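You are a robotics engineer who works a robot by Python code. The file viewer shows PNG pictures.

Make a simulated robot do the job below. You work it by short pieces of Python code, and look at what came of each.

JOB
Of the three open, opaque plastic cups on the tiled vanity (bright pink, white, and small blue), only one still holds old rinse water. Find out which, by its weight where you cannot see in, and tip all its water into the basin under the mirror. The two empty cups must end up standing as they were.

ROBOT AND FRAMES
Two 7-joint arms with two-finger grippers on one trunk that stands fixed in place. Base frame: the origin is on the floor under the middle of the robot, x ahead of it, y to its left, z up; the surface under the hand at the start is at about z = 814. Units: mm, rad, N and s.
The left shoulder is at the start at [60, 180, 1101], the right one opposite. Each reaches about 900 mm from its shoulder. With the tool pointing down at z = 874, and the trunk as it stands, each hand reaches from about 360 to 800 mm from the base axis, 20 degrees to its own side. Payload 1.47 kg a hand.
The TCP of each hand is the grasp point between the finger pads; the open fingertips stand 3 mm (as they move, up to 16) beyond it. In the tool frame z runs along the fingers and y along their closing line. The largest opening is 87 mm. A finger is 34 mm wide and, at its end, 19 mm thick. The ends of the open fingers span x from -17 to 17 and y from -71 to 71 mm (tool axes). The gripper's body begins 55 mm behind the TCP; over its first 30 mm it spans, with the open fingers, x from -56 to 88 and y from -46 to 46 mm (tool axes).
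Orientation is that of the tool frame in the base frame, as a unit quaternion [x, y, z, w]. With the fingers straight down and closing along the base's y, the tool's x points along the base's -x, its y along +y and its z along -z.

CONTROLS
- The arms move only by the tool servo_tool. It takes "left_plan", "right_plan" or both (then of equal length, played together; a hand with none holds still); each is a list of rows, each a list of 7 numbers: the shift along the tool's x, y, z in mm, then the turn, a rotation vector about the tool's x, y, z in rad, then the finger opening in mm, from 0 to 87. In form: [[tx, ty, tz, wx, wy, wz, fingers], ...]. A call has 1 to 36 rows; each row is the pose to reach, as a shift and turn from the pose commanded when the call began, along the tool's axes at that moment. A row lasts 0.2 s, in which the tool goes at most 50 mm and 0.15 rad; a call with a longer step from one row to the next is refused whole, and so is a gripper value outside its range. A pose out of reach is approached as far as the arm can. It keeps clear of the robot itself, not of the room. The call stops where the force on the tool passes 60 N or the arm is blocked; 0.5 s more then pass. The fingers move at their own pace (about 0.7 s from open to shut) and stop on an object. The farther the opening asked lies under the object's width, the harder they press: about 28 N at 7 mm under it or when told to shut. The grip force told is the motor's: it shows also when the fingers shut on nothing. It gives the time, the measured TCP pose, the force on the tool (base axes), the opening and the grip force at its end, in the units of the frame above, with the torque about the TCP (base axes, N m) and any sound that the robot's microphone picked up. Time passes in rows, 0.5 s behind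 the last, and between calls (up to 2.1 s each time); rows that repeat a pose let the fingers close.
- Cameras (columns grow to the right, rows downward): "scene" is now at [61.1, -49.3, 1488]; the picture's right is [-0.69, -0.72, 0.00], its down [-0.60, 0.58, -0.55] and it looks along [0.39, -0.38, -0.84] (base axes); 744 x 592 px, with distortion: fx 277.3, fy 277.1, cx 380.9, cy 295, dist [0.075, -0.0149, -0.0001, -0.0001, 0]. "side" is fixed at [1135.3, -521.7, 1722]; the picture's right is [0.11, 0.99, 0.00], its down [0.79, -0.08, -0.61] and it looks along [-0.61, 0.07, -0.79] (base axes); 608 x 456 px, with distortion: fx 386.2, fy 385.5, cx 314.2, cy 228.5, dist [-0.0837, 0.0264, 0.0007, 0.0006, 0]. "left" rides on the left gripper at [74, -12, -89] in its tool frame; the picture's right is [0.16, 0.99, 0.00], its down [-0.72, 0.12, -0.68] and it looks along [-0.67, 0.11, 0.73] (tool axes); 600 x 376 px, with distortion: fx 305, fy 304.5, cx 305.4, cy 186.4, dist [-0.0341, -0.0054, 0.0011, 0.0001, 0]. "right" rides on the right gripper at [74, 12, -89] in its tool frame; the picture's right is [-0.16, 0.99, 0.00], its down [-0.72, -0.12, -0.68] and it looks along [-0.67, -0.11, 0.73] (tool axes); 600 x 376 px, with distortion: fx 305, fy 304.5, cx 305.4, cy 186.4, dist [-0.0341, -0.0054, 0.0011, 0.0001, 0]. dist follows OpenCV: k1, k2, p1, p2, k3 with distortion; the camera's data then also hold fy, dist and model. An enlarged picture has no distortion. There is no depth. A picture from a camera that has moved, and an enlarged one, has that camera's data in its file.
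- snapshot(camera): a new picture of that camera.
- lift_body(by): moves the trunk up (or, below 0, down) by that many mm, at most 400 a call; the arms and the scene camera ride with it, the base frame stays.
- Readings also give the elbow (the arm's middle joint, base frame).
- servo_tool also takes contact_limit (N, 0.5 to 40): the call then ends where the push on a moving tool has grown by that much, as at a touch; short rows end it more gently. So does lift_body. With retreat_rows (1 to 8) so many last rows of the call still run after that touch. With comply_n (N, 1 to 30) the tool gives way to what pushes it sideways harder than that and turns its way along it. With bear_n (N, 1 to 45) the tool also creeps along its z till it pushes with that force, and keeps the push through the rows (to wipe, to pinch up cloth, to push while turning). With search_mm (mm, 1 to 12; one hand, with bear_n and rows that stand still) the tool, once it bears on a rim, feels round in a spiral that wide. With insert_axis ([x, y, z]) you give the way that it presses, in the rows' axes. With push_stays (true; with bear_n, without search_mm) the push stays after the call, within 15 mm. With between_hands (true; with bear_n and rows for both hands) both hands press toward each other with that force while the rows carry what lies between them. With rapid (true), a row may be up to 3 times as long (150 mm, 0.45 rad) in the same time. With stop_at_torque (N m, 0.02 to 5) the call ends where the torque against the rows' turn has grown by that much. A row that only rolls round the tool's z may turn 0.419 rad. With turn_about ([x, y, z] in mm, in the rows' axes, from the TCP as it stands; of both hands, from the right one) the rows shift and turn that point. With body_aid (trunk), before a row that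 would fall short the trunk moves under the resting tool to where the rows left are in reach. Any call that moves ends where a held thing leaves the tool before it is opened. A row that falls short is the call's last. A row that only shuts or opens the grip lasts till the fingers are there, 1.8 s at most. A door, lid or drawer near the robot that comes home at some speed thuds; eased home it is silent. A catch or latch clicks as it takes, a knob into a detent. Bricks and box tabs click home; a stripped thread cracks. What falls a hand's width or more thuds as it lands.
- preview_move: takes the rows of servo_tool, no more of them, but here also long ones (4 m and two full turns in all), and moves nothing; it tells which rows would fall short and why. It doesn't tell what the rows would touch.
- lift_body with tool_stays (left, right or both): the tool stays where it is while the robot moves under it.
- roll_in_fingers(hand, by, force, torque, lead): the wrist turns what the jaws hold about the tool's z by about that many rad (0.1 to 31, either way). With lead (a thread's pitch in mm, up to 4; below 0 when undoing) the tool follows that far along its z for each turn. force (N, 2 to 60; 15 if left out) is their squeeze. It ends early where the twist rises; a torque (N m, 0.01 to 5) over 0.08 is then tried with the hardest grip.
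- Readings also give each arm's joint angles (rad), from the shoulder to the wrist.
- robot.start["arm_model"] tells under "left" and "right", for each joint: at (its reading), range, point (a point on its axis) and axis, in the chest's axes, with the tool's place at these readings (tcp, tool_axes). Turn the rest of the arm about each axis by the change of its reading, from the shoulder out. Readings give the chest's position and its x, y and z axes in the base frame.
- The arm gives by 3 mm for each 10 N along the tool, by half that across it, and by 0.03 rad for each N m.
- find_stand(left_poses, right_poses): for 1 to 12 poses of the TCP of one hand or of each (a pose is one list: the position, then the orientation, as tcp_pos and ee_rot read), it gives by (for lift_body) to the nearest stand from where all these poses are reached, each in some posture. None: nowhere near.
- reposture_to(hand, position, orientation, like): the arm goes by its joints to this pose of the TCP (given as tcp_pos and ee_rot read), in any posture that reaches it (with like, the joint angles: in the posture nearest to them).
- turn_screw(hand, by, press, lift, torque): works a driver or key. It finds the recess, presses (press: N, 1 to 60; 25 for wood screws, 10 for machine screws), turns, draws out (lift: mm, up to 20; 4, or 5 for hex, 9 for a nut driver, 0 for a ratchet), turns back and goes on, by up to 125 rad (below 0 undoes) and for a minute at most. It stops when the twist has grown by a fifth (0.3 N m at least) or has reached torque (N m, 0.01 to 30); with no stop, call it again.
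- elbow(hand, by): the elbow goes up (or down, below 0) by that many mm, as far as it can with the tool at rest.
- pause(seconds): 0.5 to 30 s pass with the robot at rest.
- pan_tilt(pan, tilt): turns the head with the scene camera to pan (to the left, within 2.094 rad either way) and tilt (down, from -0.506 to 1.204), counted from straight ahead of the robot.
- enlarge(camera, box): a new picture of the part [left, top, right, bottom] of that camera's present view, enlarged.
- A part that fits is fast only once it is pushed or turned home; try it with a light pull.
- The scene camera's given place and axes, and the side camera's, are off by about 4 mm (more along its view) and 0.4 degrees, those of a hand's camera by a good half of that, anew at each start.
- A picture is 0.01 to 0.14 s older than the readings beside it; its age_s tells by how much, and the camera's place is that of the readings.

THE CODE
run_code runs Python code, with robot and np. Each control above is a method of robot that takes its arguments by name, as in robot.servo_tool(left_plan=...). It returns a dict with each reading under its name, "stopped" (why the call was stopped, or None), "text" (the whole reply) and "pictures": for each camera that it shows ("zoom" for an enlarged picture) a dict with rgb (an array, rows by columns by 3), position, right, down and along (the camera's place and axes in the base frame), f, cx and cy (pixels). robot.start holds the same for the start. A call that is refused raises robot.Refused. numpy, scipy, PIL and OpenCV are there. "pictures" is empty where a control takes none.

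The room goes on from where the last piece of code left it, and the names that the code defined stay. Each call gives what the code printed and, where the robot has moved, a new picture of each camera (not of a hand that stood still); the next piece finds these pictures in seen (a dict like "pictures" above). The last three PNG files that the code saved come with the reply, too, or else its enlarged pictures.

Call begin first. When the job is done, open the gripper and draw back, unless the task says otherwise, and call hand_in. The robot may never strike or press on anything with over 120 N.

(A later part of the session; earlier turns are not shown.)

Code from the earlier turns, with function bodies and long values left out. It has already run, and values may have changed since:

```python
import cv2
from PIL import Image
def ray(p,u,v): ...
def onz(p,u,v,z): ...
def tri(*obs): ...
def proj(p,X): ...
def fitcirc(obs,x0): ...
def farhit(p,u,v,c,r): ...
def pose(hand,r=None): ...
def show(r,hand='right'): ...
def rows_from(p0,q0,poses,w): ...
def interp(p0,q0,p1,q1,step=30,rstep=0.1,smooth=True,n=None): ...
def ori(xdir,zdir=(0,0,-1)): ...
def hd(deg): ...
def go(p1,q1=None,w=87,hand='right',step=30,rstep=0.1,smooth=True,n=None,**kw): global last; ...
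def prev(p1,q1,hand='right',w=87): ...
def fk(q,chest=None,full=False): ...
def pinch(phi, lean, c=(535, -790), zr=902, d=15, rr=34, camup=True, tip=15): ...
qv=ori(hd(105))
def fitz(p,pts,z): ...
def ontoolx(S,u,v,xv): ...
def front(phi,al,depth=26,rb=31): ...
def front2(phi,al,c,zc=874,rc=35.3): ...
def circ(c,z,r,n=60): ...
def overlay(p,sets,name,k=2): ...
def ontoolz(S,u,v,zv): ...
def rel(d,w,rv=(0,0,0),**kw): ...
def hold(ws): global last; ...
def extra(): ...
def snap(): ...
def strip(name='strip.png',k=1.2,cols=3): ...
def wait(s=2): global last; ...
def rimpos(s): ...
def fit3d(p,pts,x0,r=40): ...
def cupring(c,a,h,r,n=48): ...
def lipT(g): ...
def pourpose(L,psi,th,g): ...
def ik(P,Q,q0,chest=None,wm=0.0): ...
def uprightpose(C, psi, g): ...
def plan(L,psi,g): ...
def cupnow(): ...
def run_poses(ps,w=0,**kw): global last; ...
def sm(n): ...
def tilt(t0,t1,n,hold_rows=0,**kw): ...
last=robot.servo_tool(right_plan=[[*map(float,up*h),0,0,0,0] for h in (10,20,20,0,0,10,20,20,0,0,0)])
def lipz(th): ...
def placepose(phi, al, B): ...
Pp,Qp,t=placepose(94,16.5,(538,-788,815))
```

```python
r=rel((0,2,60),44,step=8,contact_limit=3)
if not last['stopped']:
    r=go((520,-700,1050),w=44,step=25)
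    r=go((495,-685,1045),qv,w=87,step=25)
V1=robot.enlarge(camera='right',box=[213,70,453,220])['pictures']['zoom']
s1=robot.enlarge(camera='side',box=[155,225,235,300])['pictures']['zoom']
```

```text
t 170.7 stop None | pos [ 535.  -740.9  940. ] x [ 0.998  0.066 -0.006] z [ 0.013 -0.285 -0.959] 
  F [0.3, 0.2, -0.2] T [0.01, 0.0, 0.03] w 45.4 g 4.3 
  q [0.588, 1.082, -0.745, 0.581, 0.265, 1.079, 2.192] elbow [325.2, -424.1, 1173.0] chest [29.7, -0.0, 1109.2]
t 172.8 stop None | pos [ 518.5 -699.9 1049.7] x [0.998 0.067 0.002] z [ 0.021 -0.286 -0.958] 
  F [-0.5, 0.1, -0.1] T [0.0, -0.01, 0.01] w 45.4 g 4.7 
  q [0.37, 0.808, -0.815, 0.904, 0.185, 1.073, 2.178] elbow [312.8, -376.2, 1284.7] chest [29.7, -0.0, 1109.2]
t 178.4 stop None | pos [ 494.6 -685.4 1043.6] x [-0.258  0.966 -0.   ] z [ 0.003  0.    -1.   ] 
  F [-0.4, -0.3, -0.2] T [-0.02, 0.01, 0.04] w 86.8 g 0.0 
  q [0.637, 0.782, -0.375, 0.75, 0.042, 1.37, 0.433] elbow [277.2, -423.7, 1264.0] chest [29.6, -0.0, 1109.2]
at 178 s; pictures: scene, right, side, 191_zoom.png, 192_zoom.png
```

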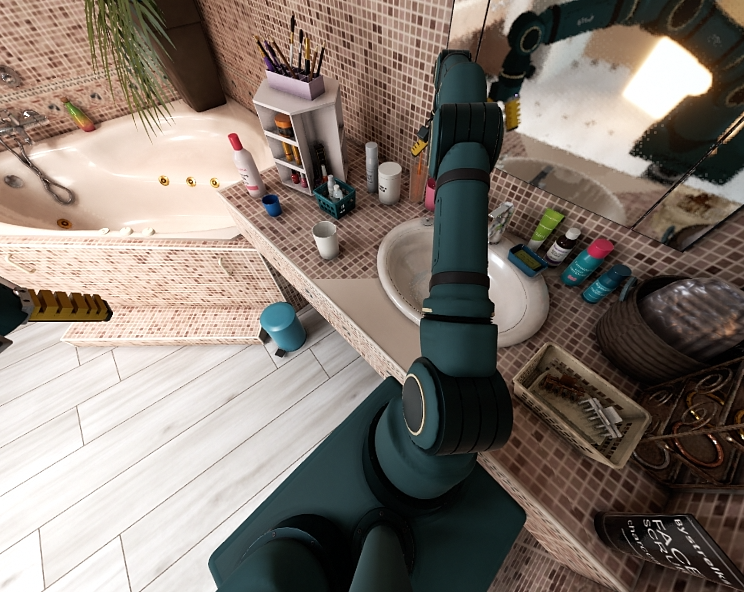

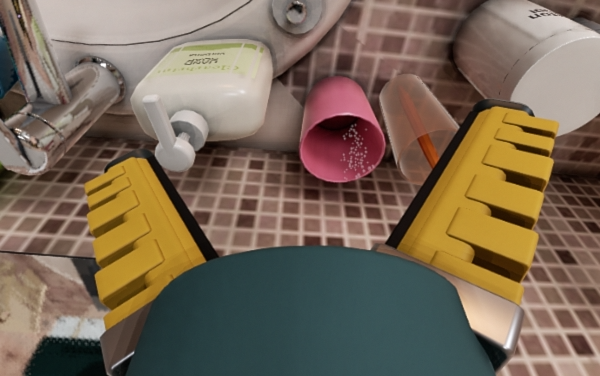

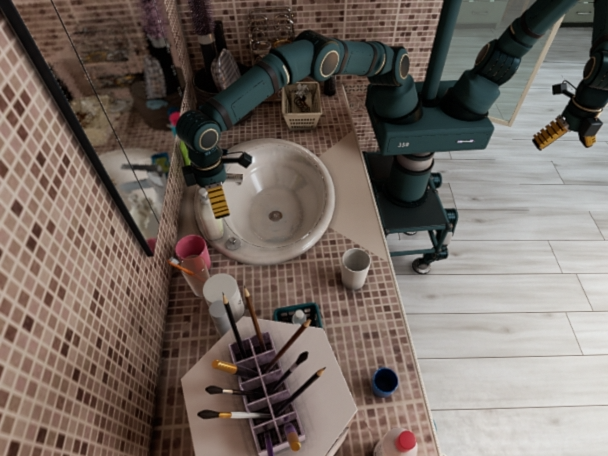

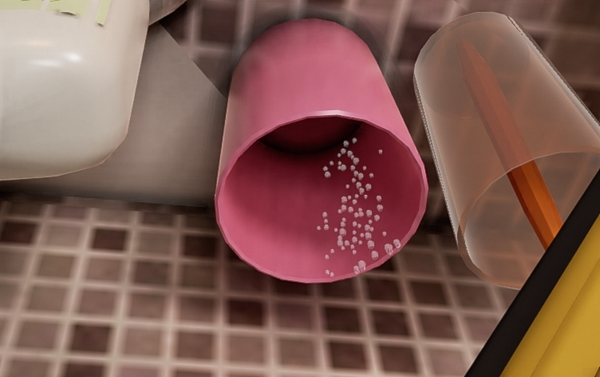

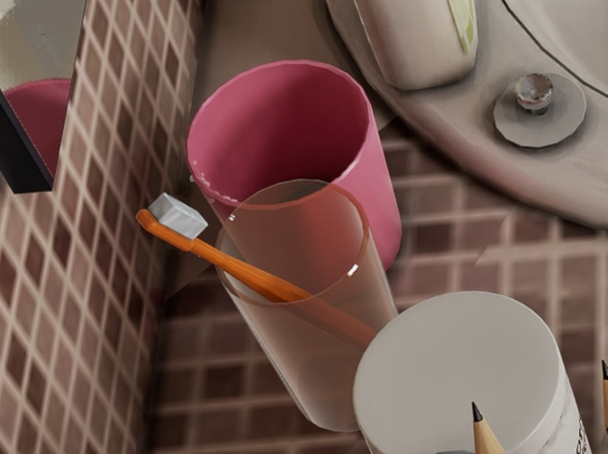

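```python
print(fit3d(V1,[(215,200),(228,162),(270,127),(330,110),(385,125),(415,155),(428,192),(420,228),(380,268),(325,283),(270,275),(232,248)],[540,-778,902,0,0]))
r=go((400,-480,1130),ori(hd(150)),w=87,step=30)
r=go((375,-440,1135),ori(hd(180)),w=87,step=30)
wait(1)
now=robot.snapshot(camera='side')['pictures']['side']['rgb'];st=robot.start['pictures']['side']['rgb']
g_=st.mean()/now.mean()
df=np.abs(cv2.GaussianBlur(now.astype(np.float32)*g_,(3,3),0)-cv2.GaussianBlur(st.astype(np.float32),(3,3),0)).max(2)
Image.fromarray(np.clip(df*5,0,255).astype('uint8')).resize((1216,912)).save('diff.png')
e1=robot.enlarge(camera='side',box=[160,120,400,310])['pictures']['zoom'];Image.fromarray(e1['rgb']).resize((1216,908),Image.BICUBIC).save('e1.png')
e2=robot.enlarge(camera='scene',box=[240,130,520,350])['pictures']['zoom'];Image.fromarray(e2['rgb']).save('e2.png')
```

```text
(array([ 538.5, -779.1,  901.4]), array([-0., -0.,  1.]), np.float64(0.6660697946315679))
t 181.4 stop None | pos [ 401.4 -478.  1130.4] x [-0.869  0.495  0.001] z [-0.003 -0.003 -1.   ] 
  F [0.1, -0.6, 0.7] T [0.0, 0.0, 0.01] w 86.8 g 0.1 
  q [0.288, 0.08, -0.274, 1.772, -0.307, 1.122, 0.072] elbow [118.2, -327.8, 1437.2] chest [29.5, 0.2, 1109.2]
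t 183.3 stop None | pos [ 374.2 -440.7 1135. ] x [-1.     0.004  0.002] z [-0.002  0.004 -1.   ] 
  F [0.7, -0.2, 0.0] T [-0.03, -0.01, -0.03] w 86.8 g 0.0 
  q [0.257, -0.03, -0.234, 1.916, -0.351, 1.11, -0.354] elbow [82.8, -320.8, 1448.2] chest [29.7, -0.0, 1109.2]
t 184.3 stop None | pos [ 374.2 -440.9 1135. ] x [-1.     0.006  0.002] z [-0.002  0.004 -1.   ] 
  F [-0.4, -0.9, 0.3] T [-0.02, 0.0, 0.01] w 86.8 g 0.1 
  q [0.258, -0.028, -0.236, 1.916, -0.351, 1.11, -0.353] elbow [82.8, -320.8, 1448.2] chest [29.7, -0.0, 1109.2]
['right_mean force: [0.2, 0.05, -0.31]']
at 184 s; pictures: scene, right, side, diff.png, e1.png, e2.png
```

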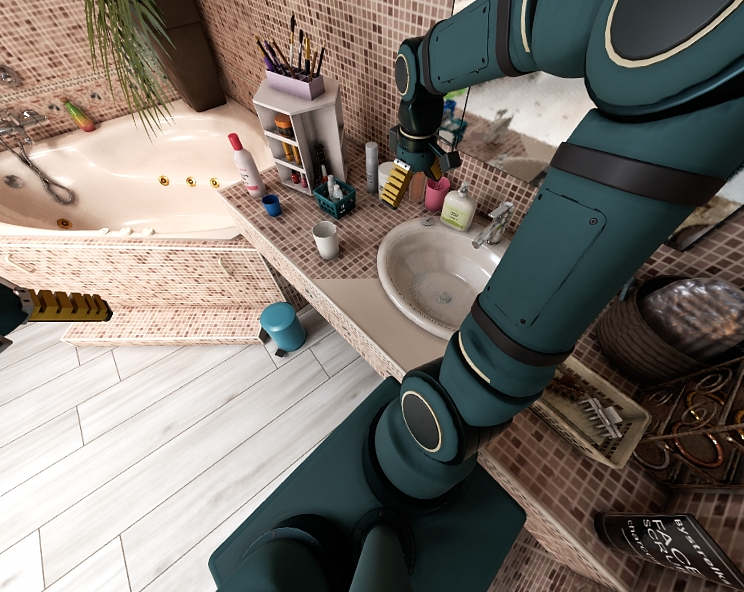

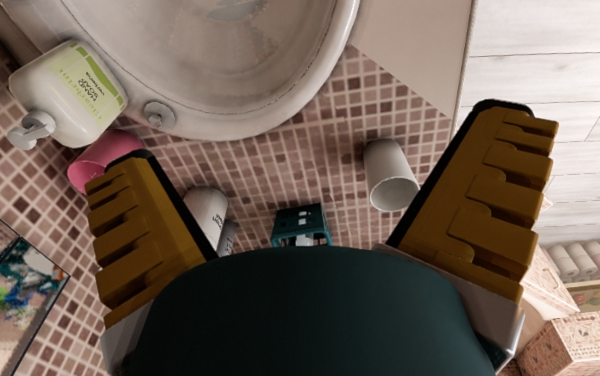

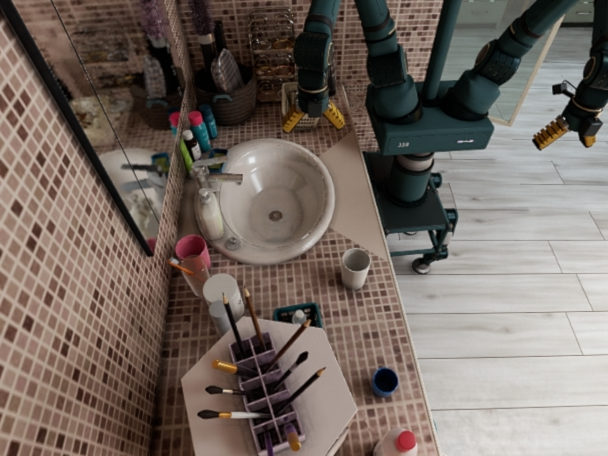

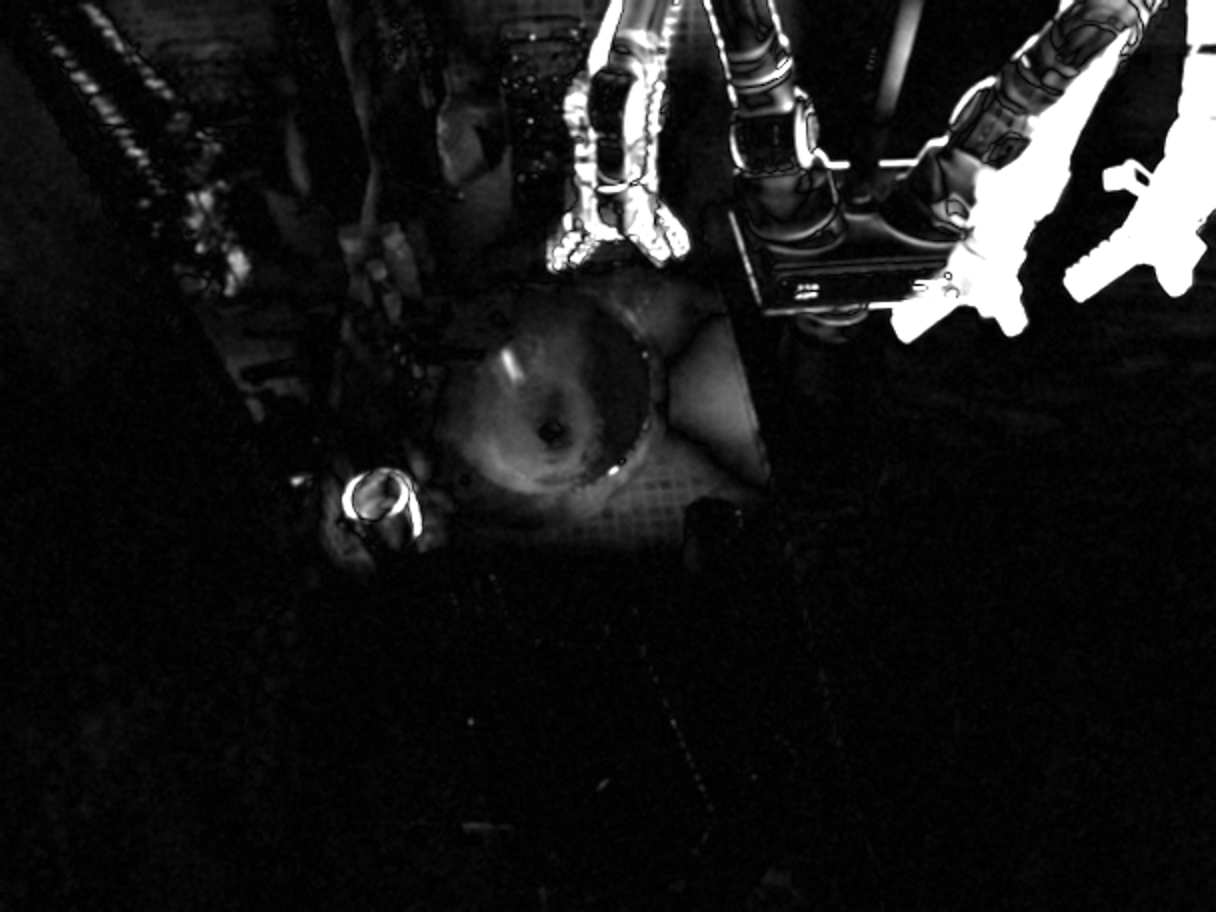

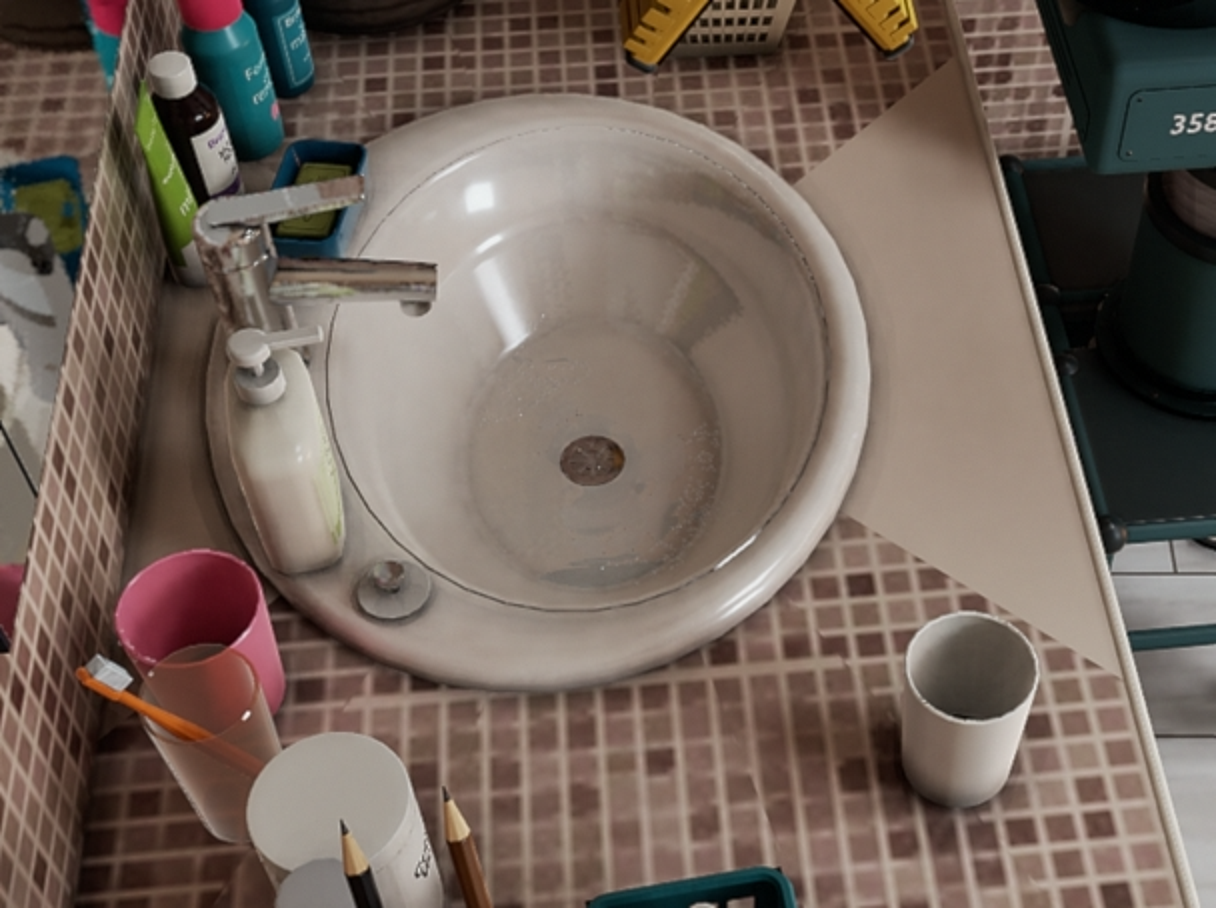

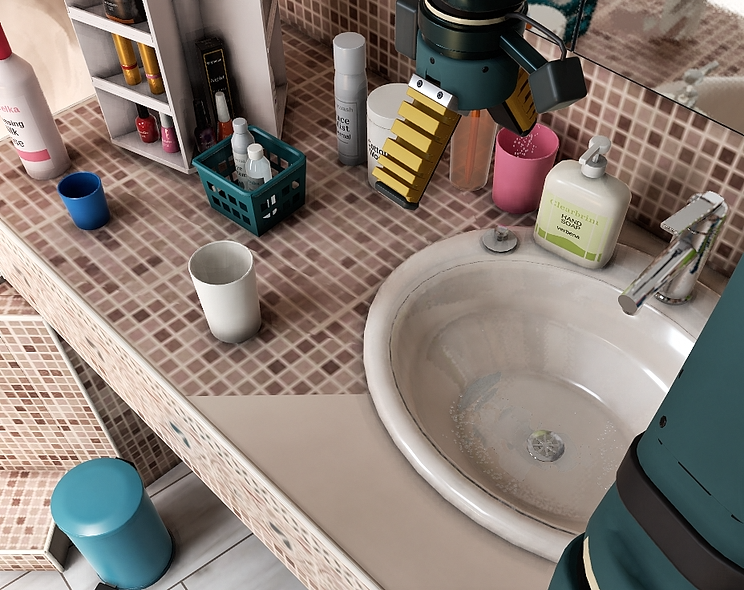

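Request:
hand_in()

```text
Handed in.
```

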